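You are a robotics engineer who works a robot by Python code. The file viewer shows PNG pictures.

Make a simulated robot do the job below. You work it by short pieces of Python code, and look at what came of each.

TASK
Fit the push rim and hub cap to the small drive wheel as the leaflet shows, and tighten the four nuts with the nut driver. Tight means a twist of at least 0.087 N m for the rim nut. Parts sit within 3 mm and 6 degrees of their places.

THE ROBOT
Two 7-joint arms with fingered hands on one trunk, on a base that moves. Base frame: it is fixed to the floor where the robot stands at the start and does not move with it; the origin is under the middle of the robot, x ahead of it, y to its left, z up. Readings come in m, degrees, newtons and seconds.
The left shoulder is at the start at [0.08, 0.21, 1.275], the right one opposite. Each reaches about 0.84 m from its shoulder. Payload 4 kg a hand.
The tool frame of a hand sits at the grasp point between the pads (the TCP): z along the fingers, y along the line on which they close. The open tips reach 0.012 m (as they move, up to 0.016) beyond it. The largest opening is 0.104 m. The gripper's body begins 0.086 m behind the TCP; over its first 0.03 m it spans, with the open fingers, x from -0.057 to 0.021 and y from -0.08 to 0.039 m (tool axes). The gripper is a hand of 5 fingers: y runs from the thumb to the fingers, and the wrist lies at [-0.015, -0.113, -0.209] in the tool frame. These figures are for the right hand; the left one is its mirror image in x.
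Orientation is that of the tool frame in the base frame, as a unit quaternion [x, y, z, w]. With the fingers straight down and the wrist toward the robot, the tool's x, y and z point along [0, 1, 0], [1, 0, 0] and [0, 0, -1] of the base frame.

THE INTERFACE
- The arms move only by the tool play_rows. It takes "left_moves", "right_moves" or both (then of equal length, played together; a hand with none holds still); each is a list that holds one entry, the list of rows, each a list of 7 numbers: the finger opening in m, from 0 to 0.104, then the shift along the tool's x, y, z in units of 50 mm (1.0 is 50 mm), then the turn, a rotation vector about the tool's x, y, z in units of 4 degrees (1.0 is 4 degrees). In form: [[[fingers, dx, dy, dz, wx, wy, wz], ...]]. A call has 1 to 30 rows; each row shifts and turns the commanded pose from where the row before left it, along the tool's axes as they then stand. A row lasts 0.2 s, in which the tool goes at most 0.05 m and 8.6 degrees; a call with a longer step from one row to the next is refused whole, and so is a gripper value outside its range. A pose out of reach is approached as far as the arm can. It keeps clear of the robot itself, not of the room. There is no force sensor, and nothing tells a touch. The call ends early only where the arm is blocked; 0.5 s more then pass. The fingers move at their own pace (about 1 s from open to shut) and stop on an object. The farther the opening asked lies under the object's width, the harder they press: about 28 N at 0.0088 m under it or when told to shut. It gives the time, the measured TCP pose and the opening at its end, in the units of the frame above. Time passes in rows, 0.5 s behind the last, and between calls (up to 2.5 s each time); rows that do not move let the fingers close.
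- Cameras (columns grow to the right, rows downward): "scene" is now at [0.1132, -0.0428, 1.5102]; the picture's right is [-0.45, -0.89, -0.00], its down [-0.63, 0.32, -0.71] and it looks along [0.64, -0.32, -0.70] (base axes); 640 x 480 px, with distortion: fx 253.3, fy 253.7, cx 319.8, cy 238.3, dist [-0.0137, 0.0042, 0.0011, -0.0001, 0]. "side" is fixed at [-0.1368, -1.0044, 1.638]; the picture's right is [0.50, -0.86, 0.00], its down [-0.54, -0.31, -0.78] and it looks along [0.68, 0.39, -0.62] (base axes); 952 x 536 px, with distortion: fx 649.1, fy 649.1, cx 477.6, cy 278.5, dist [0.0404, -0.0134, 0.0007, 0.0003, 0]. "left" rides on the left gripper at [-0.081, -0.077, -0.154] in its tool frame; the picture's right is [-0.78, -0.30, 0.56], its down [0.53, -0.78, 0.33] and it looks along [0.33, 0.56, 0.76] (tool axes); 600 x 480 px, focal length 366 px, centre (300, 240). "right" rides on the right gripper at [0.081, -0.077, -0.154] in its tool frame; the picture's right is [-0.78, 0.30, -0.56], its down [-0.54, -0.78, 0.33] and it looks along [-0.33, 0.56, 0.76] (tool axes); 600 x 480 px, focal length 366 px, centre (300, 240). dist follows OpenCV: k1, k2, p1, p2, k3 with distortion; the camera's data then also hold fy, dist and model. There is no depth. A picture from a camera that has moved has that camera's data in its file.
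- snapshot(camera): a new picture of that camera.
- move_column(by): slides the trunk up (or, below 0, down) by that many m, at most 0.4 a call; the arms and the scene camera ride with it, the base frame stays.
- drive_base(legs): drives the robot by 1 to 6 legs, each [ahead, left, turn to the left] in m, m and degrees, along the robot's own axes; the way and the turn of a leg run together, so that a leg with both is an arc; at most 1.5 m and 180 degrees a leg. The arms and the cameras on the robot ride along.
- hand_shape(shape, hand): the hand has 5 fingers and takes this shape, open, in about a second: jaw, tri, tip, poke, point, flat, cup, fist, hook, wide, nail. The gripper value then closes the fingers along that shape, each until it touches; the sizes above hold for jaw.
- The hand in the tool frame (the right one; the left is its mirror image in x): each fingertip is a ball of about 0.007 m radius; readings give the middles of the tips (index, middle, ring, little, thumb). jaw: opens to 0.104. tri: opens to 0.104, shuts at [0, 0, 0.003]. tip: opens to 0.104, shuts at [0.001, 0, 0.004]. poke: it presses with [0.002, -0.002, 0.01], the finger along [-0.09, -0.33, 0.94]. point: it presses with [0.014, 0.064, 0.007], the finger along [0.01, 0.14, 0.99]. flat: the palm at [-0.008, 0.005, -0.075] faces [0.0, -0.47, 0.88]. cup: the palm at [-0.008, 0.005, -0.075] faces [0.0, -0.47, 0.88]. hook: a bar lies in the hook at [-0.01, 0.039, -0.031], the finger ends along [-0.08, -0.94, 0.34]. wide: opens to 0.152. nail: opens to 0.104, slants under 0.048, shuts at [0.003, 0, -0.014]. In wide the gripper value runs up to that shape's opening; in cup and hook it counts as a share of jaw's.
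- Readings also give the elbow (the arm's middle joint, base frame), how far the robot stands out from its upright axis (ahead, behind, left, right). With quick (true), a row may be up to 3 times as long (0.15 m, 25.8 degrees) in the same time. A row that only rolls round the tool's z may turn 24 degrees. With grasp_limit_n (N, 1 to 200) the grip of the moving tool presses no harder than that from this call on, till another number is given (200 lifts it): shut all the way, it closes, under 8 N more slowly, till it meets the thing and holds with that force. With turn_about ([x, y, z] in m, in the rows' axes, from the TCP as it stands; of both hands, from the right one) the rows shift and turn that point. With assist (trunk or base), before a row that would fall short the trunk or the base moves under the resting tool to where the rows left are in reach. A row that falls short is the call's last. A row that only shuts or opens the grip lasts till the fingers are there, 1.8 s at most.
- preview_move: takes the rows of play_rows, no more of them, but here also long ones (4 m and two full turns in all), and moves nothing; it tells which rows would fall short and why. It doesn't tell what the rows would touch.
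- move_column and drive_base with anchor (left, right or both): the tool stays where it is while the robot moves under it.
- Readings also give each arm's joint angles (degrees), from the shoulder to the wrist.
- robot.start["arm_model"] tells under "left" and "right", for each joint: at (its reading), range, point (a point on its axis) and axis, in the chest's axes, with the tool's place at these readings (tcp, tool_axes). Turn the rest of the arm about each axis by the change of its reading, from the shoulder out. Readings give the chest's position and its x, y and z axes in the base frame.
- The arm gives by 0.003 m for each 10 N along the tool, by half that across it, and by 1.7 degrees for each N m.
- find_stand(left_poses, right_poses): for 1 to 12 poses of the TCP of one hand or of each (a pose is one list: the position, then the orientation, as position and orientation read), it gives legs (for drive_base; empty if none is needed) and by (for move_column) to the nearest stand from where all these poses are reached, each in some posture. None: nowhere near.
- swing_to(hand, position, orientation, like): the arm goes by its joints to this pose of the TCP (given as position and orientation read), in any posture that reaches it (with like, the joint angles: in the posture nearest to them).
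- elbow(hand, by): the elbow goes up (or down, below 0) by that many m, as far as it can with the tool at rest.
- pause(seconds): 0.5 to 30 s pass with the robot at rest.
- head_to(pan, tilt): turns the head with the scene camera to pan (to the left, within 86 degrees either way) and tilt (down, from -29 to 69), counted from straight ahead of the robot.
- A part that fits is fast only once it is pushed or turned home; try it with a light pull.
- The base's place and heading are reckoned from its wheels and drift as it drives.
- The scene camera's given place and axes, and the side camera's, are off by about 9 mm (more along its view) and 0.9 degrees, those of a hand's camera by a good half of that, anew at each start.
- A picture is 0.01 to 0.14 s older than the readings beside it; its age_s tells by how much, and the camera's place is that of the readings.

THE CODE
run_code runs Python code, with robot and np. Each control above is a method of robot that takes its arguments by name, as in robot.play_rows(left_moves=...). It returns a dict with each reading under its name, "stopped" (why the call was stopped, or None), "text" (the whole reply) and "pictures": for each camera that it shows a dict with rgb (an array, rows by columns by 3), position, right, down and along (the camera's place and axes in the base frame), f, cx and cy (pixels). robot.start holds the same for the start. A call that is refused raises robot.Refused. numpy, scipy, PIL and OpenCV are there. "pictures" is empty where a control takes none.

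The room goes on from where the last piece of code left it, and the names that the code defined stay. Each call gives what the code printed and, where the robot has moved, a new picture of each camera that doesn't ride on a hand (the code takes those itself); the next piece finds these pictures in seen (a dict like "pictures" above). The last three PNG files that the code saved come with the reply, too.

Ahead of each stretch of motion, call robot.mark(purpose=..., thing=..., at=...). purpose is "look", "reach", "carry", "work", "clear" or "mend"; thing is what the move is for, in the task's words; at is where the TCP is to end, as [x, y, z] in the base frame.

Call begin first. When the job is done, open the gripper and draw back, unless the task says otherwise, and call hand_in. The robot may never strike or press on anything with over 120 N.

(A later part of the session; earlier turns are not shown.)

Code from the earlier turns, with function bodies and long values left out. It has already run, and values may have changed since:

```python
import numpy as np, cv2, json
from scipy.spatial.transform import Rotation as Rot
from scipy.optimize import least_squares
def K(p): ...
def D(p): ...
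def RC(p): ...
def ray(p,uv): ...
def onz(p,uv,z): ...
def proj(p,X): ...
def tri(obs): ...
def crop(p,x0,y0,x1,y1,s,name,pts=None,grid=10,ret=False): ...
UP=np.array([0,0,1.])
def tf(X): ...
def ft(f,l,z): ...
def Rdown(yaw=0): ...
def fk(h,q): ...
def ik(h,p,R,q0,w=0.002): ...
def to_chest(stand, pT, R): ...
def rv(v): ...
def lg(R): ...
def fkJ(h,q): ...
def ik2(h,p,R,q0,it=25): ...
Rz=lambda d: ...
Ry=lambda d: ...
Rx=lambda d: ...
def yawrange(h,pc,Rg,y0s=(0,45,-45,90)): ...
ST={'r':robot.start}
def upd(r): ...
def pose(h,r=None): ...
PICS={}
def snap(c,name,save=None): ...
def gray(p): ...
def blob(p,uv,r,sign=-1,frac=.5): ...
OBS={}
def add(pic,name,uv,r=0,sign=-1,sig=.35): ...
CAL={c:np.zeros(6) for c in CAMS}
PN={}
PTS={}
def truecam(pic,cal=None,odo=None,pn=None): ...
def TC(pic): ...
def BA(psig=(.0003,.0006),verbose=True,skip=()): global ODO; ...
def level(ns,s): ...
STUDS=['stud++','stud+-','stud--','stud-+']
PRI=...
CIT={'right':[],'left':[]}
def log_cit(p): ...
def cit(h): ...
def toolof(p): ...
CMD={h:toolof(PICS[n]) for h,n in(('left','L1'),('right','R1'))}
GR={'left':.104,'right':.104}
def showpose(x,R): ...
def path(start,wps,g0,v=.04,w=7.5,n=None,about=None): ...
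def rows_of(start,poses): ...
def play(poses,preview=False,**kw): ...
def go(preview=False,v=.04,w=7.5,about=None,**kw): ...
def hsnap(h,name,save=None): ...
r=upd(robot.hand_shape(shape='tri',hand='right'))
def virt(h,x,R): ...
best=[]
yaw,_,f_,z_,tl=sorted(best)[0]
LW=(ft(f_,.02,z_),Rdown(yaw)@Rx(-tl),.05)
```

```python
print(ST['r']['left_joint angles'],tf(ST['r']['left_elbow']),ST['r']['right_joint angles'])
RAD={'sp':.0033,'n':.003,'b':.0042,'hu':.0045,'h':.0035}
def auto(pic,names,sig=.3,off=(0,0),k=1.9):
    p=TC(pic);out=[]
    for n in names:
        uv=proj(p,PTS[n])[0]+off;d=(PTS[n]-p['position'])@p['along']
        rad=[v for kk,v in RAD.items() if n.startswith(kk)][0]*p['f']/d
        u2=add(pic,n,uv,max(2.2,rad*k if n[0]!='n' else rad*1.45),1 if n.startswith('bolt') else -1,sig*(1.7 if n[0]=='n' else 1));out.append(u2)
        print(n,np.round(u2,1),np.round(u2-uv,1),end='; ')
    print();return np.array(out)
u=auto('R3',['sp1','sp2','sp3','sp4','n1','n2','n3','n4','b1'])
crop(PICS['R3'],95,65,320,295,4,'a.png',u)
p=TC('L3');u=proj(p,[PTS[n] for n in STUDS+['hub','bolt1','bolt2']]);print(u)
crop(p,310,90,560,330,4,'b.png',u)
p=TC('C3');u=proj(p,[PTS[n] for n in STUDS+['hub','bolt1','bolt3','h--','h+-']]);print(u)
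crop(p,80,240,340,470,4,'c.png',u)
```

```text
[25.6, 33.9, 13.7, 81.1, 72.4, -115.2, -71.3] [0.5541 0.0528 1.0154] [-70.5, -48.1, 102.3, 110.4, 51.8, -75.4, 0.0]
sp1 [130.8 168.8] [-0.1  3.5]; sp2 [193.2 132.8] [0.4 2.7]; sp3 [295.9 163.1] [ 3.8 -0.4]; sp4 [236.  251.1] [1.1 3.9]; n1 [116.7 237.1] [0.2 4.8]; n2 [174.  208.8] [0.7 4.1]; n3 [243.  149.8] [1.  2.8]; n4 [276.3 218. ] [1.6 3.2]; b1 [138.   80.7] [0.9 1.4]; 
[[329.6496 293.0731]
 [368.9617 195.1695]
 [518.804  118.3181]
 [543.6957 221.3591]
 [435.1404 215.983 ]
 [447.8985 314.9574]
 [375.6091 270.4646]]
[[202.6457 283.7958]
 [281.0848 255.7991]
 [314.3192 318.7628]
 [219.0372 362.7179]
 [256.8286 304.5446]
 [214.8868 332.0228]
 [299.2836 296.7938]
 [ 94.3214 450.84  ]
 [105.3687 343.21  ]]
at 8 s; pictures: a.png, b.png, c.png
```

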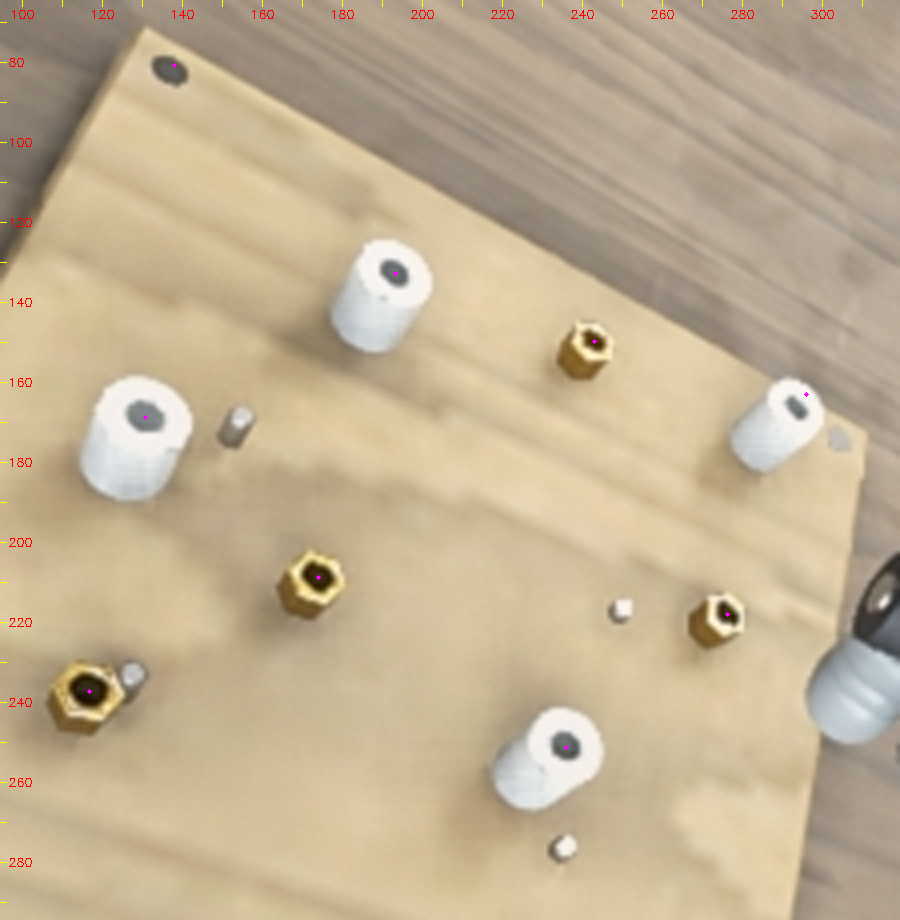

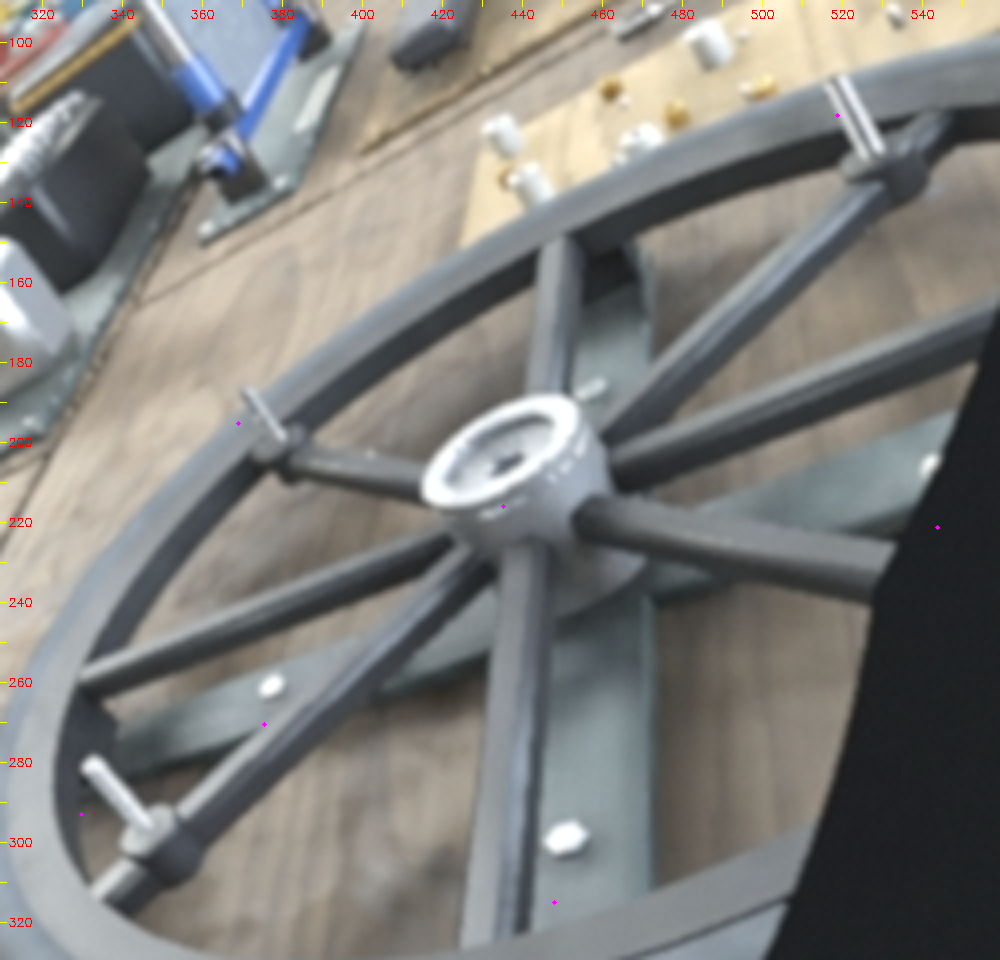

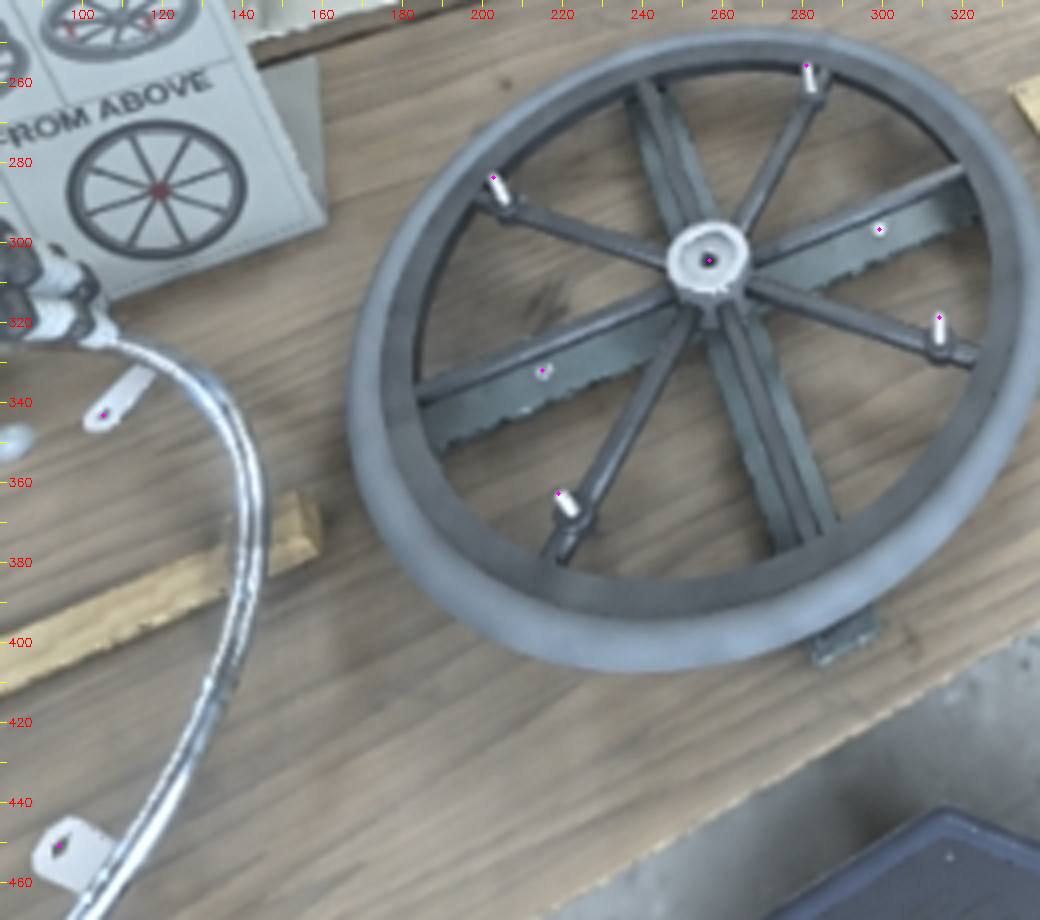

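```python
add('R3','sp3',(293.2,165.8),4.5);add('R3','b1',(136.5,81.7),8);add('R3','sp1',(130.5,168),8);add('R3','b3',(304,174),sig=.6)
add('L3','stud++',(332,280.3),sig=.5);add('L3','stud+-',(371.3,187),sig=.6);add('L3','stud--',(517.5,109.5),sig=.7)
add('L3','hub',(436.3,204.6),sig=.6);add('L3','bolt1',(450.5,298.7),sig=.6);add('L3','bolt2',(377,260.4),sig=.6)
add('C3','hub',(256.6,304.4),3);add('C3','h--',(94.2,451),4);add('C3','h+-',(105.2,343),2.5);add('C3','bolt3',(299,296.5),3,1)
add('C3','stud-+',(219.3,363),sig=.5);add('C3','stud++',(202.9,284),sig=.5);add('C3','stud--',(314.1,318.7),sig=.5);add('C3','stud+-',(281.2,255.9),sig=.5)
auto('C3',['b2','b4']);
BA()
BA(psig=(.001,.002))
```

```text
b2 [389.9 339. ] [-0.1 -0.3]; b4 [441.3 310.9] [-0.2 -0. ]; 
cost 22.6 dof 192
scene [ 0.6  6.3 -1.2] [0.25 0.61 0.05] sd [2.3 2.7 2.2] [0.18 0.14 0.13]
side [ 1.6 -3.7  4.4] [ 0.22 -0.3  -0.22] sd [3.  3.1 2.7] [0.13 0.14 0.1 ]
left [ 1.4  5.4 -6.9] [-0.12  0.35 -0.1 ] sd [2.3 1.8 1.8] [0.19 0.2  0.15]
right [-1.7  1.1 -1.4] [ 0.2   0.03 -0.01] sd [1.6 1.9 1.8] [0.11 0.13 0.14]
C0 rms 0.31 [0. 0. 0.] [-0.01 -0.01  0.  ] []
C1 rms 0.20 [-0.  -0.  -0.1] [-0.    0.01 -0.  ] []
C3 rms 0.10 [-0.  0.  0.] [ 0.01 -0.   -0.  ] []
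L0 rms 0.21 [-0. -0. -0.] [-0.    0.01 -0.  ] []
L1 rms 0.18 [-0. -0. -0.] [-0.  0. -0.] []
L3 rms 0.37 [0.1 0.  0. ] [-0.01 -0.    0.01] []
R0 rms 0.38 [ 0.  -0.   0.1] [-0.   -0.01 -0.  ] []
R1 rms 0.09 [-0.1 -0.  -0. ] [-0.    0.01  0.  ] []
R3 rms 0.09 [ 0.   0.1 -0. ] [ 0.01 -0.    0.  ] []
S0 rms 0.16 [ 0. -0.  0.] [-0. -0. -0.] []
S1 rms 0.16 [-0.  0. -0.] [0. 0. 0.] []
sp1 [ 0.8073 -0.5803  0.8834] [1.6 1.2 2.1]
sp2 [ 0.8653 -0.6122  0.8834] [1.6 1.2 2.1]
sp3 [ 0.8867 -0.7117  0.8835] [1.7 1.4 2.1]
sp4 [ 0.7761 -0.6742  0.8834] [1.6 1.3 2.1]
b1 [ 0.9039 -0.5563  0.8635] [1.7 1.2 2.2]
b3 [ 0.9025 -0.7359  0.8635] [1.7 1.4 2.2]
hub [ 0.8351 -0.2764  0.9118] [1.2 1.  2.1]
n1 [ 0.757  -0.5898  0.8734] [1.6 1.3 2.2]
n2 [ 0.7958 -0.6196  0.8734] [1.6 1.3 2.2]
n3 [ 0.8837 -0.6606  0.8734] [1.7 1.3 2.2]
n4 [ 0.8286 -0.7085  0.8734] [1.7 1.4 2.2]
stud++ [ 0.9504 -0.163   0.9324] [1.1 1.1 2.1]
stud+- [ 0.949  -0.3906  0.9322] [1.2 1.1 2.1]
stud-- [ 0.7211 -0.389   0.9323] [1.4 1.3 2.1]
stud-+ [ 0.7212 -0.161   0.9323] [1.5 1.3 2.1]
bolt1 [ 0.8364 -0.156   0.8646] [1.2 1.2 2.1]
bolt2 [ 0.9554 -0.2772  0.8649] [1.3 1.2 2.3]
bolt3 [ 0.8347 -0.3963  0.865 ] [1.5 1.2 2.3]
b2 [ 0.6136 -0.5543  0.8635] [1.5 1.4 2.1]
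bolt4 [ 0.7163 -0.2749  0.864 ] [2.4 1.8 3. ]
h++ [0.9188 0.3161 0.8853] [2.8 1.9 2.7]
h+- [0.9167 0.0876 0.8854] [2.2 1.3 2.6]
h-- [0.6888 0.0896 0.8855] [1.9 1.5 2.6]
h-+ [0.6901 0.3177 0.8854] [2.3 2.  2.7]
b4 [ 0.6124 -0.7345  0.8635] [1.6 1.6 2.2]
dh [ 0.6166 -0.792   0.8847] [2.  3.2 4.5]
cost 20.6 dof 192
scene [ 1.5  5.2 -0.3] [0.24 0.57 0.07] sd [2.8 3.2 2.5] [0.21 0.19 0.16]
side [ 2.3 -3.2  4.7] [ 0.25 -0.29 -0.21] sd [3.2 3.2 3.4] [0.14 0.16 0.13]
left [ 1.3  4.4 -6.6] [-0.09  0.35 -0.09] sd [2.4 2.1 2. ] [0.2  0.21 0.17]
right [-0.3  0.7 -0.8] [ 0.2  -0.03  0.01] sd [2.  2.2 2. ] [0.18 0.17 0.17]
C0 rms 0.30 [-0.   0.2  0.1] [-0.04 -0.02  0.02] []
C1 rms 0.20 [-0.  -0.1 -0.3] [-0.    0.01 -0.01] []
C3 rms 0.10 [-0.2 -0.   0.1] [ 0.03 -0.01 -0.03] []
L0 rms 0.22 [-0.1 -0.1 -0. ] [-0.04  0.02 -0.01] []
L1 rms 0.18 [-0.4 -0.3  0.1] [-0.02  0.03 -0.01] []
L3 rms 0.33 [ 0.5  0.2 -0. ] [-0.02 -0.02  0.04] []
R0 rms 0.37 [ 0.2 -0.2  0.3] [-0.02 -0.04 -0.02] []
R1 rms 0.09 [-0.2 -0.1 -0. ] [0.01 0.01 0.02] []
R3 rms 0.09 [ 0.1  0.3 -0.2] [0.03 0.   0.01] []
S0 rms 0.15 [ 0. -0.  0.] [-0. -0. -0.] []
S1 rms 0.16 [-0.  0. -0.] [0. 0. 0.] []
sp1 [ 0.808  -0.5808  0.8836] [1.9 1.7 2.4]
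sp2 [ 0.866  -0.6127  0.8836] [2.  1.7 2.4]
sp3 [ 0.8873 -0.7121  0.8837] [2.2 1.9 2.4]
sp4 [ 0.7768 -0.6747  0.8836] [2.  1.8 2.4]
b1 [ 0.9046 -0.5568  0.8637] [2.2 1.7 2.4]
b3 [ 0.9031 -0.7364  0.8636] [2.3 2.  2.4]
hub [ 0.8358 -0.2773  0.9124] [1.6 1.6 2.3]
n1 [ 0.7578 -0.5903  0.8737] [2.  1.7 2.4]
n2 [ 0.7964 -0.6201  0.8736] [2.  1.7 2.4]
n3 [ 0.8843 -0.6611  0.8736] [2.2 1.9 2.4]
n4 [ 0.8292 -0.7089  0.8736] [2.1 1.9 2.4]
stud++ [ 0.9511 -0.164   0.933 ] [1.6 1.7 2.3]
stud+- [ 0.9495 -0.3915  0.9328] [1.7 1.6 2.3]
stud-- [ 0.7217 -0.3898  0.9329] [1.7 1.6 2.3]
stud-+ [ 0.722  -0.1619  0.9329] [1.8 1.7 2.3]
bolt1 [ 0.8371 -0.1569  0.8652] [1.6 1.7 2.4]
bolt2 [ 0.9561 -0.2781  0.8655] [1.8 1.7 2.5]
bolt3 [ 0.8353 -0.397   0.8655] [1.9 1.6 2.5]
b2 [ 0.6144 -0.5548  0.8636] [1.9 1.7 2.4]
bolt4 [ 0.7171 -0.2755  0.8644] [2.6 2.1 3.2]
h++ [0.9195 0.3146 0.886 ] [3.5 2.9 3. ]
h+- [0.9175 0.0865 0.8861] [2.8 2.1 3. ]
h-- [0.6897 0.0887 0.8862] [2.4 2.2 2.9]
h-+ [0.6911 0.3166 0.8862] [3. 3. 3.]
b4 [ 0.6132 -0.7351  0.8637] [2.1 2.  2.4]
dh [ 0.6176 -0.7929  0.8843] [2.5 3.6 4.7]
at 8 s; pictures: none, as the robot has not moved
```

```python
BA(verbose=False)
x=PTS['sp4']
go(right=[(x+[0,0,.028],Rdown(-20),.040)],v=.03)
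print(ST['r']['right_fingertips'])
hsnap('right','R4','a.png')
u=auto('R4',['sp1','sp2','sp3','sp4','n2','n3','b1'])
crop(PICS['R4'],20,90,380,400,3,'b.png',u)
```

```text
cost 22.6 dof 192
scene [ 0.6  6.3 -1.2] [0.25 0.61 0.05] sd [2.3 2.7 2.2] [0.18 0.14 0.13]
side [ 1.6 -3.7  4.4] [ 0.22 -0.3  -0.22] sd [3.  3.1 2.7] [0.13 0.14 0.1 ]
left [ 1.4  5.4 -6.9] [-0.12  0.35 -0.1 ] sd [2.3 1.8 1.8] [0.19 0.2  0.15]
right [-1.7  1.1 -1.4] [ 0.2   0.03 -0.01] sd [1.6 1.9 1.8] [0.11 0.13 0.14]
right t 9.1 tf [ 0.7754 -0.6721  0.913 ] yaw/tilts [-19.96  -0.24   0.08] err [-0.7  2.1  1.6] w 0.0391 stop None
[[0.0082, 0.028, 0.004], [-0.0092, 0.0264, 0.0042], [-0.0247, -0.0075, -0.0543], [-0.037, -0.0083, -0.0611], [0.0002, -0.0288, 0.0027]]
R4 cam-derived tf [ 0.7757 -0.6724  0.9114] yaw/tilts [-19.92  -0.22  -0.05] vs cmd [-0.4  1.8 -0. ] [-0.12 -0.19  0.08]
sp1 [113.5 227.2] [1.7 1.2]; sp2 [193.8 154.2] [1.1 1.7]; sp3 [327.8 176. ] [ 2.1 -1.1]; sp4 [277.3 317.2] [0.3 0.3]; n2 [183.8 271.4] [1.3 0.8]; n3 [259.4 165. ] [0.4 1.4]; b1 [102.4  83.5] [ 3.1 -0.4];
at 9 s; pictures: scene, side, a.png, b.png
```

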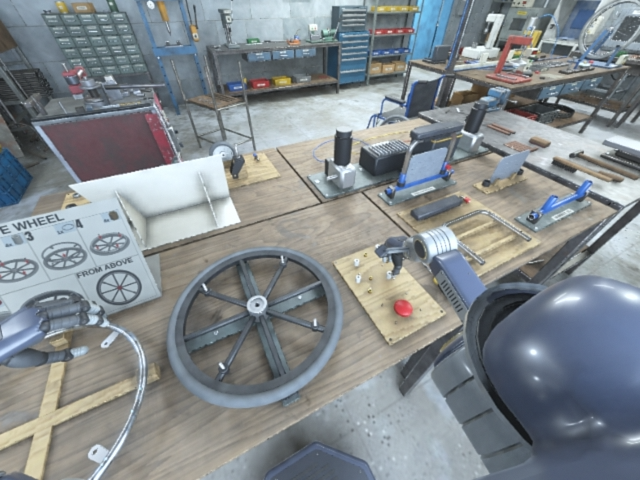

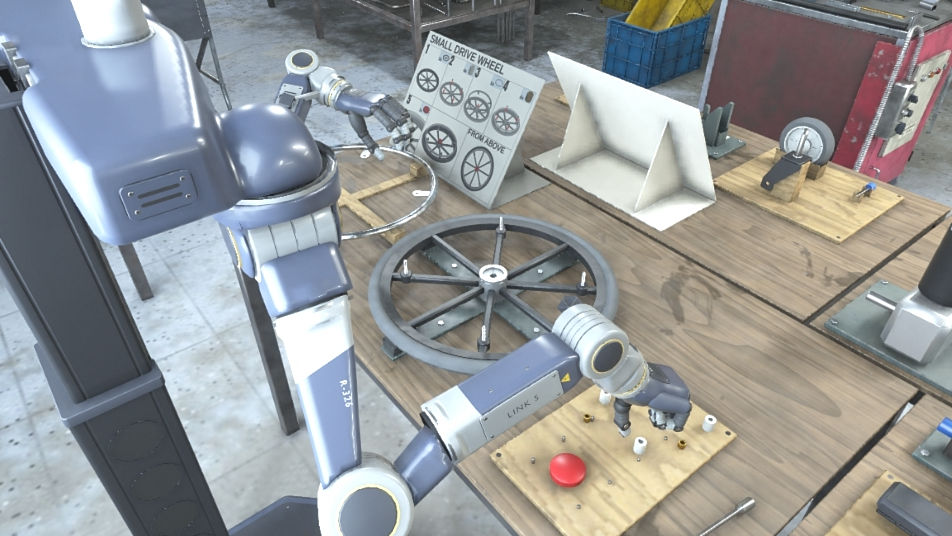

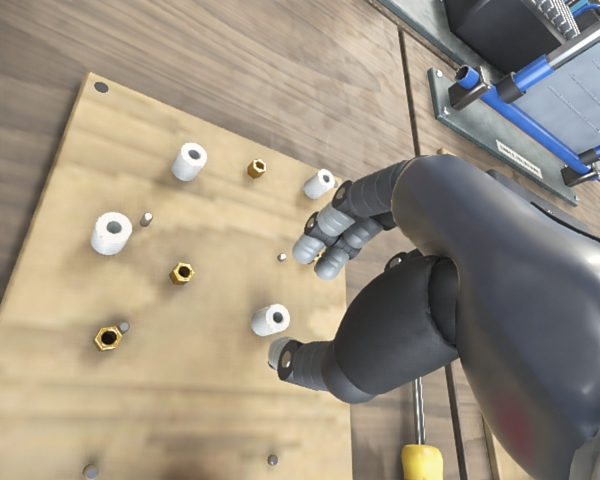

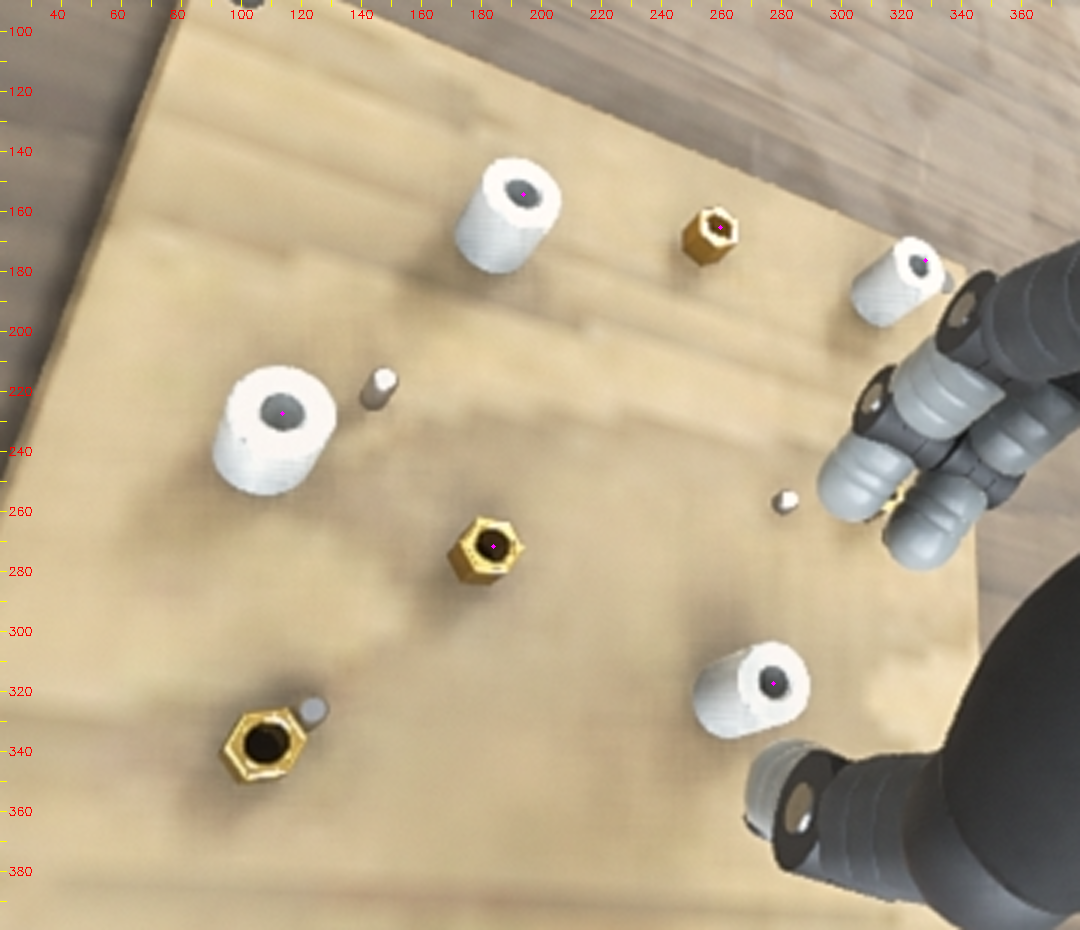

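```python
from scipy import ndimage as ndi
def blob(p,uv,r,sign=-1,frac=.5,full=False):
    g=(gray(p)*sign).astype(np.float32);u,v=uv
    for it in range(2):
        xs=np.arange(-r*1.3,r*1.3+1e-6,1/6);X,Y=np.meshgrid(u+xs,v+xs)
        w=cv2.remap(g,X.astype(np.float32),Y.astype(np.float32),cv2.INTER_CUBIC,borderMode=cv2.BORDER_REPLICATE)
        rr=np.hypot(X-u,Y-v);ws=ndi.gaussian_filter(w,max(2,r*6*.15))-rr/r*25
        i=np.unravel_index(np.argmax(np.where(rr<r*.7,ws,-1e9)),w.shape)
        r2=np.hypot(X-X[i],Y-Y[i]);pk=np.percentile(w[r2<r*.35],60);bg=np.percentile(w[r2<r],22)
        lab,_=ndi.label(w>bg+frac*(pk-bg));m=ndi.binary_fill_holes(lab==lab[i]) if lab[i] else rr<.5
        m&=r2<r*1.1
        u,v=X[m].mean(),Y[m].mean()
    if full: return np.array([u,v]),2*np.sqrt(np.linalg.eigvalsh(np.cov(X[m],Y[m])))
    return np.array([u,v])
u=auto('R4',['sp1','sp2','sp3','sp4','n1','n2','n3']);print(add('R4','b1',(102,87.5),10))
u=auto('R3',['sp1','sp2','sp3','sp4','n1','n2','n3','n4','b1'])
def toolcam(h):
    return virt(h,np.zeros(3),np.eye(3))
print(proj(toolcam('right'),[[0.0082,0.028,0.004],[-0.0092,0.0264,0.0042],[0.0002,-0.0288,0.0027]]))
BA(verbose=True)
print(proj(toolcam('right'),[[0.0082,0.028,0.004],[-0.0092,0.0264,0.0042],[0.0002,-0.0288,0.0027]]))
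crop(PICS['R4'],260,220,360,390,6,'a.png',proj(toolcam('right'),[[0.0082,0.028,0.004],[-0.0092,0.0264,0.0042],[0.0002,-0.0288,0.0027]]))
for n in ['sp1','sp2','sp4','n1','n2']:
    p=TC('R4');uv,ax=blob(p,OBS[('R4',n)][0],11,full=True);print(n,ax*2*((PTS[n]-p['position'])@p['along'])/p['f']*1e3)
```

```text
sp1 [113.6 227.1] [1.7 1.1]; sp2 [193.8 154.2] [1.2 1.8]; sp3 [325.8 178.3] [0.2 1.1]; sp4 [277.4 317.2] [0.4 0.3]; n1 [108.3 337.4] [2.4 0.2]; n2 [183.8 271.4] [1.3 0.8]; n3 [259.4 165. ] [0.5 1.3]; 
[100.8653  86.8136]
sp1 [130.8 168.7] [-0.1 -0.1]; sp2 [193.2 132.8] [-0.1 -0. ]; sp3 [293.7 166.6] [0.1 0.1]; sp4 [236.  251.1] [-0. -0.]; n1 [116.7 237.1] [0.1 0.1]; n2 [174.  208.8] [0.  0.1]; n3 [243.  149.8] [-0.  0.]; n4 [276.3 218. ] [ 0.1 -0. ]; b1 [137.   82.1] [-0.2  0.4]; 
[[300.9834 257.9902]
 [323.4971 276.1609]
 [280.2702 361.4358]]
cost 26.3 dof 208
scene [ 0.7  6.7 -1.7] [0.21 0.68 0.04] sd [2.2 2.7 2.2] [0.18 0.14 0.13]
side [ 1.6 -3.7  2.9] [ 0.15 -0.32 -0.16] sd [2.9 3.1 2.3] [0.13 0.13 0.1 ]
left [ 2.1  5.8 -6.8] [-0.12  0.41 -0.08] sd [2.3 1.8 1.8] [0.19 0.2  0.15]
right [-1.4  1.5 -2.2] [ 0.03  0.02 -0.03] sd [1.4 1.7 1.8] [0.09 0.12 0.13]
C0 rms 0.31 [0. 0. 0.] [-0.01 -0.    0.  ] []
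C1 rms 0.21 [-0.  -0.  -0.1] [-0.    0.01 -0.  ] []
C3 rms 0.10 [-0.  0.  0.] [ 0.01 -0.   -0.  ] []
L0 rms 0.22 [-0. -0. -0.] [-0.    0.01 -0.  ] []
L1 rms 0.18 [-0. -0. -0.] [-0.  0. -0.] []
L3 rms 0.38 [0.1 0.  0. ] [-0.01 -0.    0.01] []
R0 rms 0.38 [ 0.  -0.   0.1] [-0.   -0.01 -0.  ] []
R1 rms 0.09 [-0.1  0.  -0. ] [0.   0.01 0.01] []
R3 rms 0.13 [-0.1 -0.2 -0.2] [-0.    0.02 -0.01] []
R4 rms 0.08 [0.1 0.2 0.2] [ 0.   -0.01  0.  ] []
S0 rms 0.17 [ 0. -0.  0.] [-0. -0. -0.] []
S1 rms 0.16 [-0.  0. -0.] [0. 0. 0.] []
sp1 [ 0.8065 -0.581   0.8822] [1.4 1.1 2. ]
sp2 [ 0.8644 -0.6132  0.8823] [1.4 1.1 2. ]
sp3 [ 0.8858 -0.7128  0.8824] [1.5 1.2 2. ]
sp4 [ 0.7751 -0.6752  0.8823] [1.4 1.2 2. ]
b1 [ 0.9025 -0.5573  0.8625] [1.5 1.1 2.1]
b3 [ 0.9014 -0.7371  0.8625] [1.6 1.2 2.1]
hub [ 0.8345 -0.2768  0.9106] [1.1 1.  2. ]
n1 [ 0.7561 -0.5906  0.8724] [1.4 1.2 2.1]
n2 [ 0.7948 -0.6205  0.8723] [1.4 1.1 2.1]
n3 [ 0.8827 -0.6616  0.8723] [1.5 1.1 2.1]
n4 [ 0.8275 -0.7096  0.8724] [1.5 1.2 2.1]
stud++ [ 0.9499 -0.1634  0.9312] [1.1 1.1 2. ]
stud+- [ 0.9485 -0.3913  0.931 ] [1.2 1.  2.1]
stud-- [ 0.7204 -0.3894  0.9311] [1.3 1.2 2. ]
stud-+ [ 0.7206 -0.1611  0.9311] [1.5 1.3 2.1]
bolt1 [ 0.8358 -0.1563  0.8633] [1.2 1.2 2.1]
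bolt2 [ 0.9548 -0.2777  0.8635] [1.3 1.2 2.2]
bolt3 [ 0.8339 -0.3969  0.8637] [1.5 1.1 2.2]
b2 [ 0.6125 -0.5548  0.8625] [1.3 1.3 2.1]
bolt4 [ 0.7155 -0.2752  0.8628] [2.3 1.8 3. ]
h++ [0.9184 0.3163 0.884 ] [2.8 1.9 2.6]
h+- [0.9163 0.0876 0.8841] [2.2 1.3 2.6]
h-- [0.6883 0.0899 0.8842] [1.9 1.5 2.6]
h-+ [0.6896 0.3182 0.8842] [2.3 2.  2.6]
b4 [ 0.6112 -0.7356  0.8625] [1.4 1.5 2.1]
dh [ 0.6154 -0.7933  0.8836] [1.8 3.1 4.4]
[[300.639  256.101 ]
 [323.0596 274.2187]
 [279.9449 358.796 ]]
sp1 [5.9359 7.2979]
sp2 [4.8982 7.4588]
sp4 [5.5948 6.5969]
n1 [6.3778 7.3124]
n2 [5.9201 6.7367]
at 9 s; pictures: a.png
```

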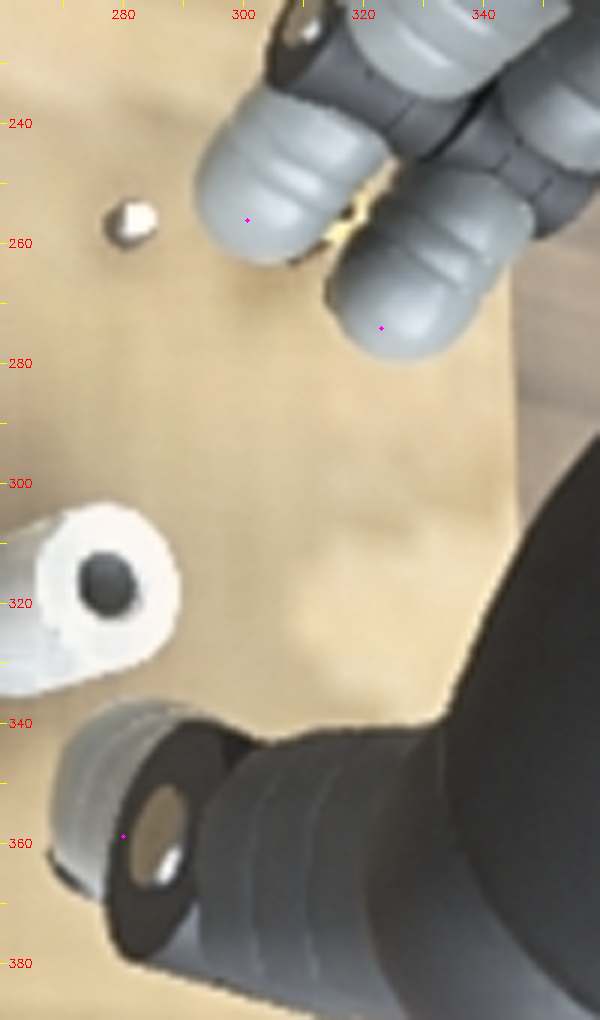

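```python
TIPOBS={'right':[([0.0082,0.028,0.004],(303.5,251.5)),([-0.0092,0.0264,0.0042],(326,268))],'left':[]}
def tipprior(X,cal):
    out=[]
    for h in TIPOBS:
        t,Rc=cit(h);c=cal[h];pos=t+Rc@c[:3];Rw=Rc@rv(c[3:])
        for x,uv in TIPOBS[h]:
            y=Rw.T@(np.array(x)-pos);out+=list((y[:2]/y[2]*366.3+[300,240]-uv)/2.0)
    return np.array(out)
PRI.append(tipprior)
add('R3','p1',(154.2,168.3),sig=.5);add('R4','p1',(147.7,216),sig=.5);add('R1','p1',(232,96),sig=.6)
add('R3','p2',(127.3,232.7),sig=.5);add('R4','p2',(123.6,326),sig=.5);add('R1','p2',(213,122.3),sig=.6)
add('R3','p3',(250,216.2),sig=.5);add('R4','p3',(282.3,255.6),sig=.5);add('R1','p3',(283,139.7),sig=.6)
add('R3','p4',(235.8,275.8),sig=.5);add('R1','p4',(268.3,167),sig=.6)
BA(verbose=False)
for n in['sp1','sp2','sp3','sp4','n1','n2','n3','n4','p1','p2','p3','p4','b1']: print(n,tf(PTS[n]))
x,R=toolof(PICS['R4']);print('sp4 in tool',R.T@(PTS['sp4']-x-PN['R4'][:3]),'p4',R.T@(PTS['p4']-x))
```

```text
cost 32.1 dof 222
scene [ 1.1  8.7 -0.3] [0.17 0.74 0.08] sd [2.2 2.4 1.9] [0.17 0.13 0.12]
side [ 0.3 -0.5  4. ] [ 0.17 -0.28 -0.11] sd [2.8 2.6 2. ] [0.13 0.13 0.1 ]
left [ 3.8  6.9 -6. ] [-0.11  0.5  -0.03] sd [2.1 1.7 1.7] [0.19 0.2  0.14]
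right [-2.4  4.2 -0.7] [ 0.05 -0.04  0.05] sd [0.8 0.8 1.5] [0.09 0.11 0.13]
sp1 [ 0.805  -0.5815  0.8796]
sp2 [ 0.8629 -0.6137  0.8796]
sp3 [ 0.8841 -0.7134  0.8797]
sp4 [ 0.7735 -0.6757  0.8796]
n1 [ 0.7545 -0.5911  0.8698]
n2 [ 0.7932 -0.6209  0.8697]
n3 [ 0.8811 -0.6622  0.8696]
n4 [ 0.8258 -0.7101  0.8698]
p1 [ 0.8207 -0.5969  0.8687]
p2 [ 0.7606 -0.5965  0.8689]
p3 [ 0.82   -0.6869  0.8633]
p4 [ 0.7594 -0.6861  0.8643]
b1 [ 0.9011 -0.5578  0.8598]
sp4 in tool [-0.004  -0.0011  0.032 ] p4 [-0.0184 -0.0108  0.047 ]
at 9 s; pictures: none, as the robot has not moved
```

```python
def actual(pic):
    p=PICS[pic];t,Rw=truecam(pic);c=CAL[p['cam']];Rn=Rw@rv(c[3:]).T;tn=t-Rn@c[:3]
    tc,Rc=cit(p['cam']);Rt=Rn@Rc.T;return tn-Rt@tc,Rt
def grip(h,g,n=1,**kw):
    return play({h:[(CMD[h][0],CMD[h][1],g)]*n},**kw)
x,R=actual('R4');e=x-CMD['right'][0]
tg=PTS['sp4']+[0,0,-.002]-e;Rg=CMD['right'][1]
ps=path(CMD['right'],[(tg+[0,0,.018],Rg,.036),(tg,Rg,.036)],GR['right'],v=.012)
play({'right':ps})
hsnap('right','R5','a.png')
u=auto('R5',['sp1','sp2','sp4','n1','n2','n3'])
crop(PICS['R5'],240,220,380,390,6,'b.png',u)
```

```text
right t 10.4 tf [ 0.7751 -0.6755  0.8785] yaw/tilts [-19.96  -0.24   0.08] err [1.3 2.1 1.1] w 0.0374 stop None
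R5 cam-derived tf [ 0.7761 -0.6751  0.8768] yaw/tilts [-19.96  -0.32   0.06] vs cmd [ 2.4  2.6 -0.6] [-0.05 -0.32  0.04]
sp1 [120.9 192. ] [ 0.7 -3.8]; sp2 [210.8 116.1] [ 0.2 -2.5]; sp4 [307.4 302.1] [-0.5 -3. ]; n1 [115.1 321.1] [ 0.8 -4.9]; n2 [201.2 247.7] [ 0.2 -3.5]; n3 [281.5 134.8] [-0.  -1.9];
at 10 s; pictures: scene, side, a.png, b.png
```

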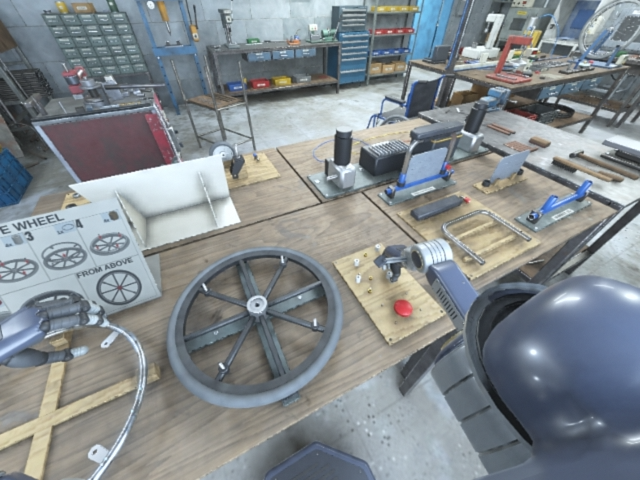

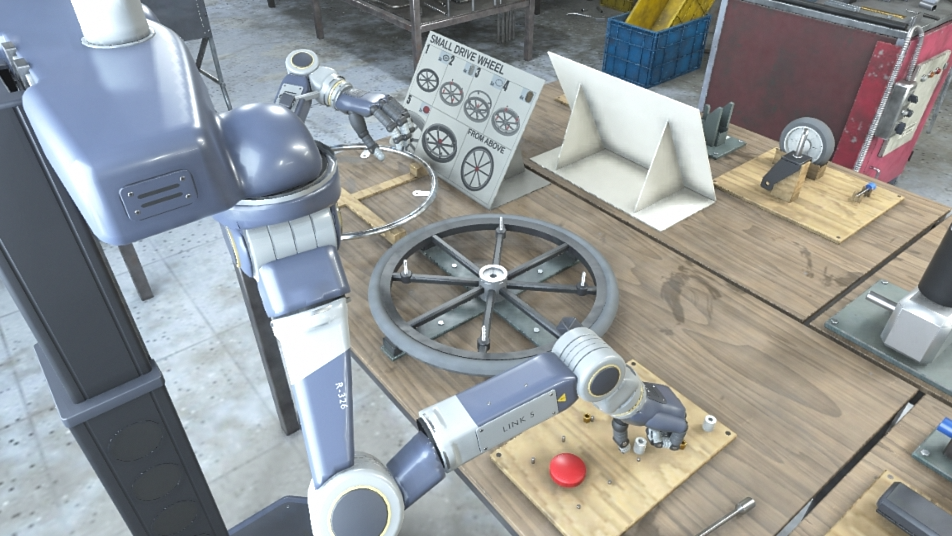

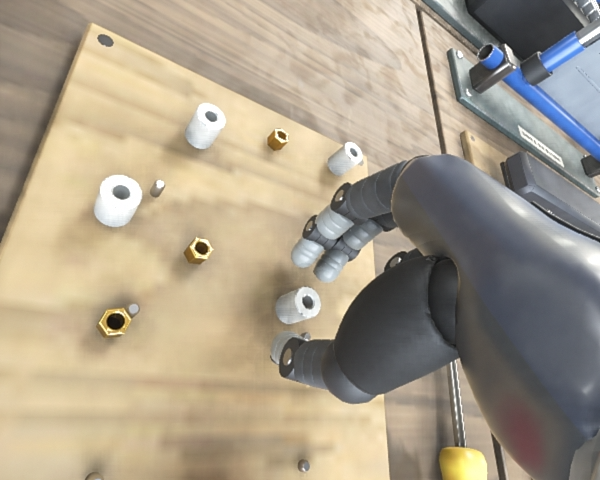

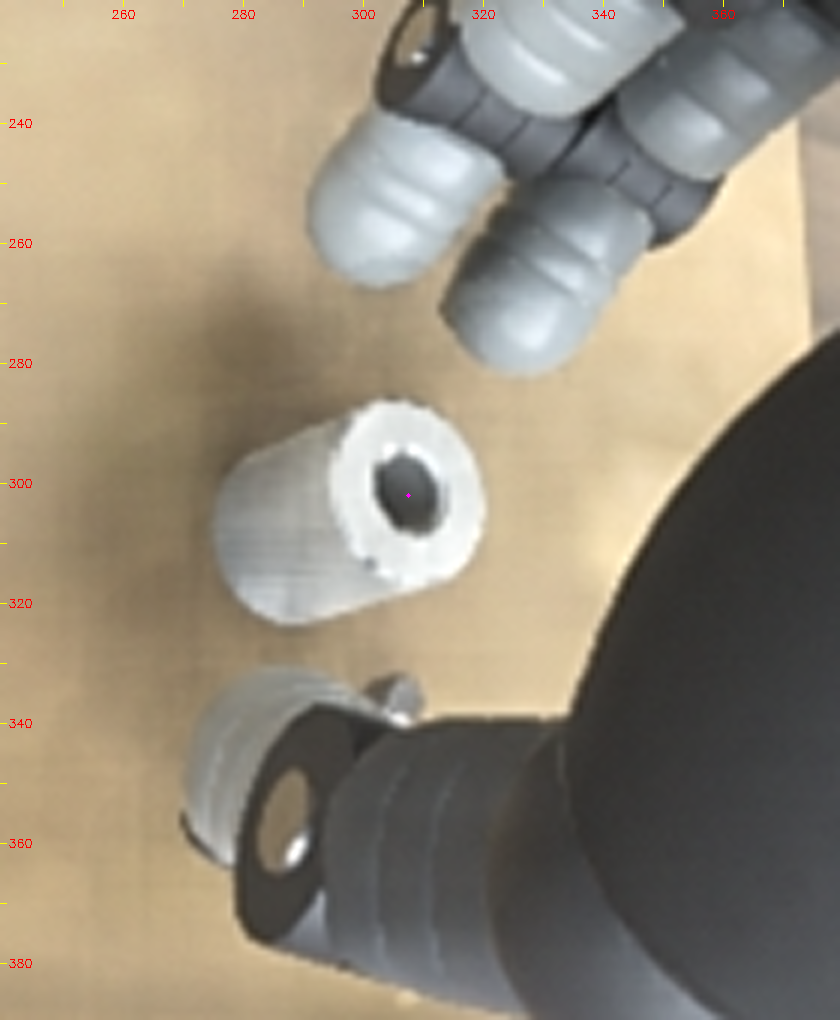

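```python
add('R5','b1',(105,40),10);auto('R5',['sp3'])
BA(psig=(.001,.001),verbose=False)
for n in['R1','R3','R4','R5']:
    x,R=actual(n);print(n,showpose(x,R),'| read',tf(pose('right',PICS[n]['read'])[0]),'| cam',tf(toolof(PICS[n])[0]))
x,R=actual('R5');print('sp4 in tool',R.T@(PTS['sp4']-x))
grip('right',0,grasp_limit_n=12)
print(ST['r']['right_fingertips'])
hsnap('right','R6','a.png')
u=auto('R6',['sp1','sp2','sp3','n1','n2','n3'])
crop(PICS['R6'],240,240,380,370,7,'b.png',u)
```

```text
sp3 [353.3 152. ] [-0.4 -1.6]; 
cost 30.8 dof 238
scene [ 1.9  8.2 -0.4] [0.2  0.68 0.14] sd [2.6 2.8 2.3] [0.19 0.16 0.14]
side [ 0.4 -0.1  2.9] [ 0.21 -0.26 -0.1 ] sd [3.  2.7 2.6] [0.13 0.15 0.11]
left [ 3.4  6.3 -6.4] [-0.08  0.46 -0.02] sd [2.2 1.9 1.9] [0.2  0.2  0.16]
right [-2.2  4.7 -0.5] [ 0.13 -0.03  0.1 ] sd [0.9 0.9 1.8] [0.13 0.13 0.14]
R1 tf [ 0.5022 -0.6876  1.0798] yaw/tilts [-0.23  0.14  0.23] | read [ 0.502  -0.6877  1.0798] | cam [ 0.5023 -0.6876  1.0799]
R3 tf [ 0.7096 -0.6799  0.9858] yaw/tilts [-11.89   0.1   -0.  ] | read [ 0.7111 -0.6798  0.9866] | cam [ 0.7091 -0.6796  0.9864]
R4 tf [ 0.7763 -0.6722  0.912 ] yaw/tilts [-19.94  -0.23  -0.03] | read [ 0.7754 -0.6721  0.913 ] | cam [ 0.7755 -0.6724  0.9116]
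R5 tf [ 0.7751 -0.6751  0.8771] yaw/tilts [-19.93  -0.31   0.05] | read [ 0.7751 -0.6755  0.8785] | cam [ 0.7761 -0.6751  0.8768]
sp4 in tool [-0.0011 -0.0007 -0.0024]
right t 12.1 tf [ 0.7752 -0.6756  0.879 ] yaw/tilts [-19.96  -0.24   0.08] err [1.4 2.1 1.6] w 0.013 stop None
[[0.0076, 0.0104, 0.0042], [-0.0091, 0.0122, 0.0042], [-0.0247, -0.0075, -0.0543], [-0.0358, -0.0077, -0.063], [-0.0004, -0.0157, 0.0033]]
R6 cam-derived tf [ 0.7762 -0.6752  0.8774] yaw/tilts [-19.97  -0.33   0.04] vs cmd [ 2.4  2.5 -0. ] [-0.08 -0.33  0.03]
sp1 [120.7 191.9] [ 0.7 -2.7]; sp2 [210.6 116.1] [ 0.3 -1.9]; sp3 [353.4 152. ] [ 0.3 -1.2]; n1 [115. 321.] [ 0.8 -3.3]; n2 [201.  247.6] [ 0.3 -2.5]; n3 [281.3 134.8] [ 0.2 -1.5];
at 12 s; pictures: scene, side, a.png, b.png
```

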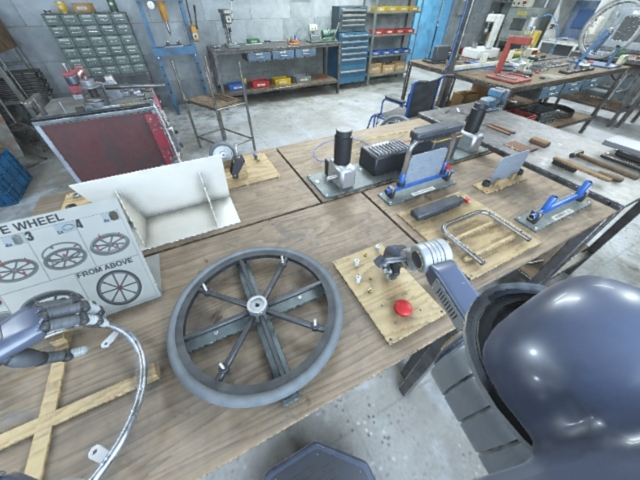

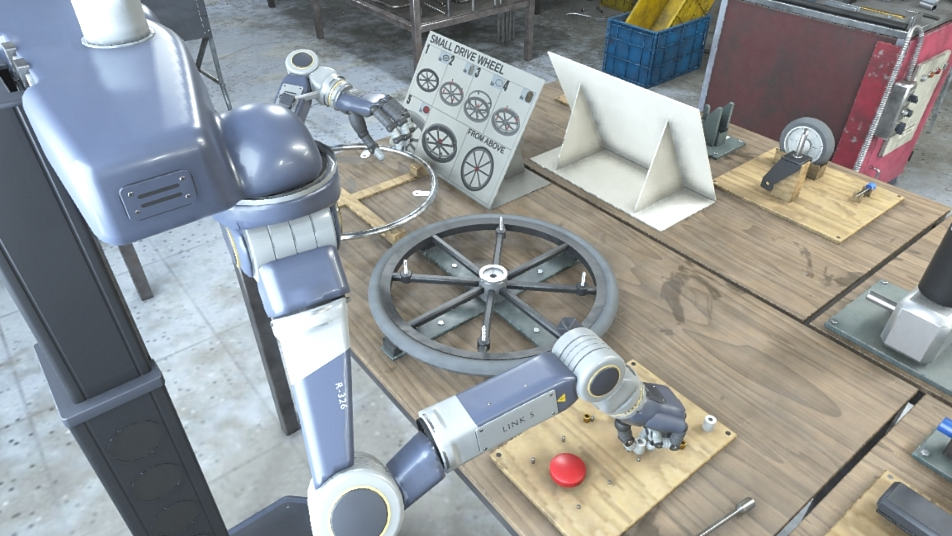

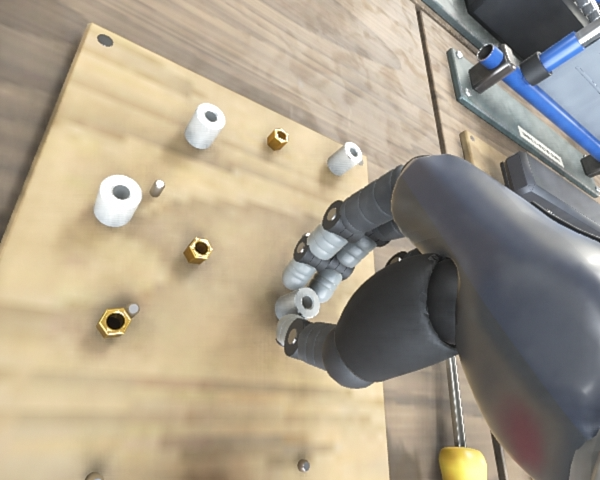

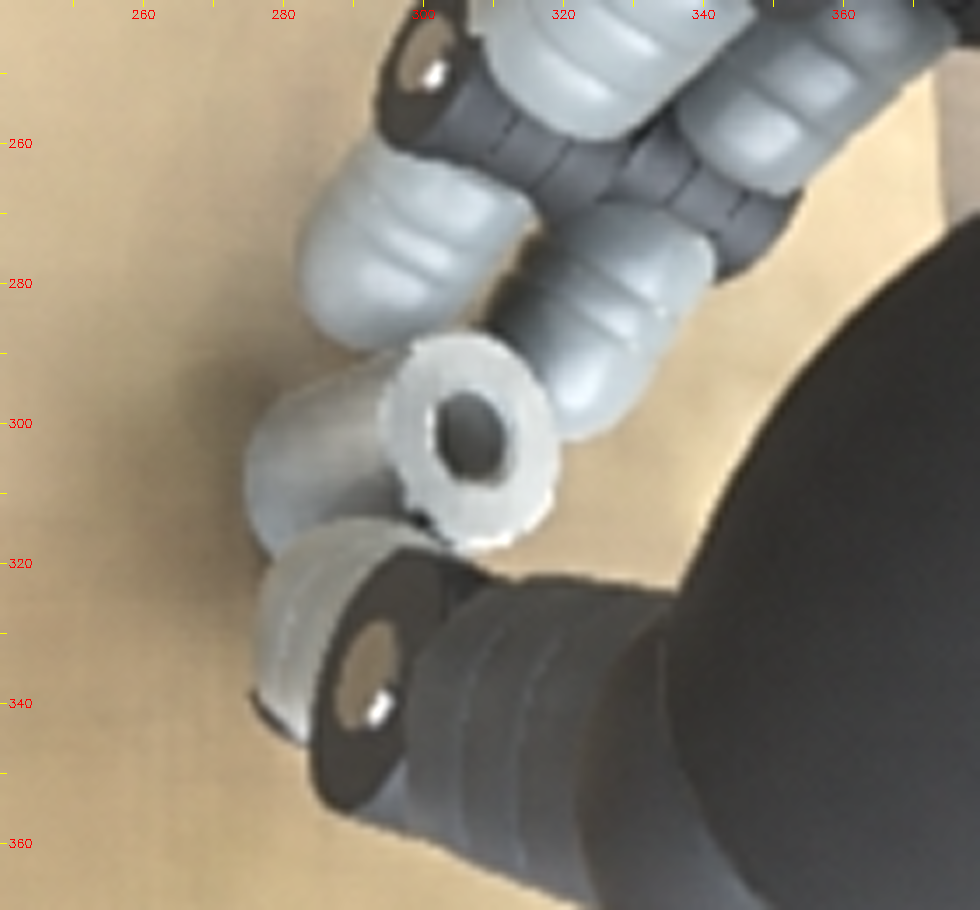

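```python
PS=(.001,.001)
BA(psig=PS,verbose=False)
def z_on_axis(pic,uv,X):
    o,d=ray(TC(pic),uv);A=np.array([d,-UP]).T;s=np.linalg.lstsq(A,np.r_[X[:2],0]-o,rcond=None)[0];return s[1]
print('stud top',PTS['stud++'][2],'boss',z_on_axis('L3',(345.7,295.6),PTS['stud++']),z_on_axis('L3',(529,128),PTS['stud--']),z_on_axis('L1',(502,235),PTS['stud+-']),z_on_axis('S1',(482.5,339.3),PTS['stud--']))
Wc=np.mean([PTS[s] for s in STUDS],0);print(tf(Wc),tf(PTS['hub']),[np.linalg.norm((PTS[s]-Wc)[:2]) for s in STUDS])
ed=[('L3',(322.7,290)),('L3',(334,245)),('L3',(445,146.5)),('L3',(520,121)),('L3',(480,312)),('L3',(430,324.5)),('L1',(480,212)),('L1',(385,236.5)),('S1',(490,222.5)),('S1',(490,352.5))]
def f(x): return [np.linalg.norm((onz(TC(p),uv,x[0])-Wc)[:2])-x[1] for p,uv in ed]
s=least_squares(f,[.9,.18]);print(s.x,s.fun)
hp=TC('R6');print(blob(hp,(306.7,302),10))
print(go(preview=True,right=[(ft(.78,-.66,.96),Rdown(-18),0),(ft(.86,-.40,1.0),Rdown(-5),0),(PTS['stud++']+[0,0,.028],Rdown(0),0),(PTS['stud++']+[0,0,-.01],Rdown(0),0)]))
```

```text
cost 31.9 dof 250
scene [ 2.   8.  -0.6] [0.2  0.67 0.14] sd [2.6 2.8 2.3] [0.19 0.16 0.14]
side [ 0.5 -0.2  2.5] [ 0.22 -0.26 -0.11] sd [3.  2.7 2.6] [0.13 0.15 0.11]
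left [ 3.3  6.2 -6.5] [-0.08  0.45 -0.03] sd [2.2 1.9 1.9] [0.2  0.2  0.16]
right [-2.1  4.8 -0.5] [ 0.15 -0.03  0.1 ] sd [0.9 0.9 1.8] [0.12 0.13 0.14]
stud top 0.9294384472982776 boss 0.9019140733812885 0.8990136574388801 0.8961259952983911 0.9000096241987254
[ 0.8343 -0.2772  0.9293] [ 0.834  -0.2777  0.9087] [np.float64(0.1614694351010811), np.float64(0.1617903385338088), np.float64(0.1611612507253866), np.float64(0.16233105307253526)]
[0.8998 0.1891] [-0.0031 -0.0004  0.0087 -0.0061  0.0042  0.     -0.0029 -0.001  -0.001   0.0015]
[306.7086 302.3359]
right hand would fall short: row 8, 9, 10, 11, 12, 13, 14, 15, 16 (row 8: joint 1, 2 at its end (1 is at the shoulder); short by 0.044 m and 2.0 degrees; another posture of the arm reaches the last pose; with assist the robot looks for a place from which the rows are in reach)
right fingertips at the last pose, as now bent (base frame): [[0.845, -0.481, 0.917], [0.841, -0.498, 0.917], [0.817, -0.506, 0.976], [0.812, -0.516, 0.983], [0.817, -0.479, 0.918]]
at 12 s; pictures: scene, side
```

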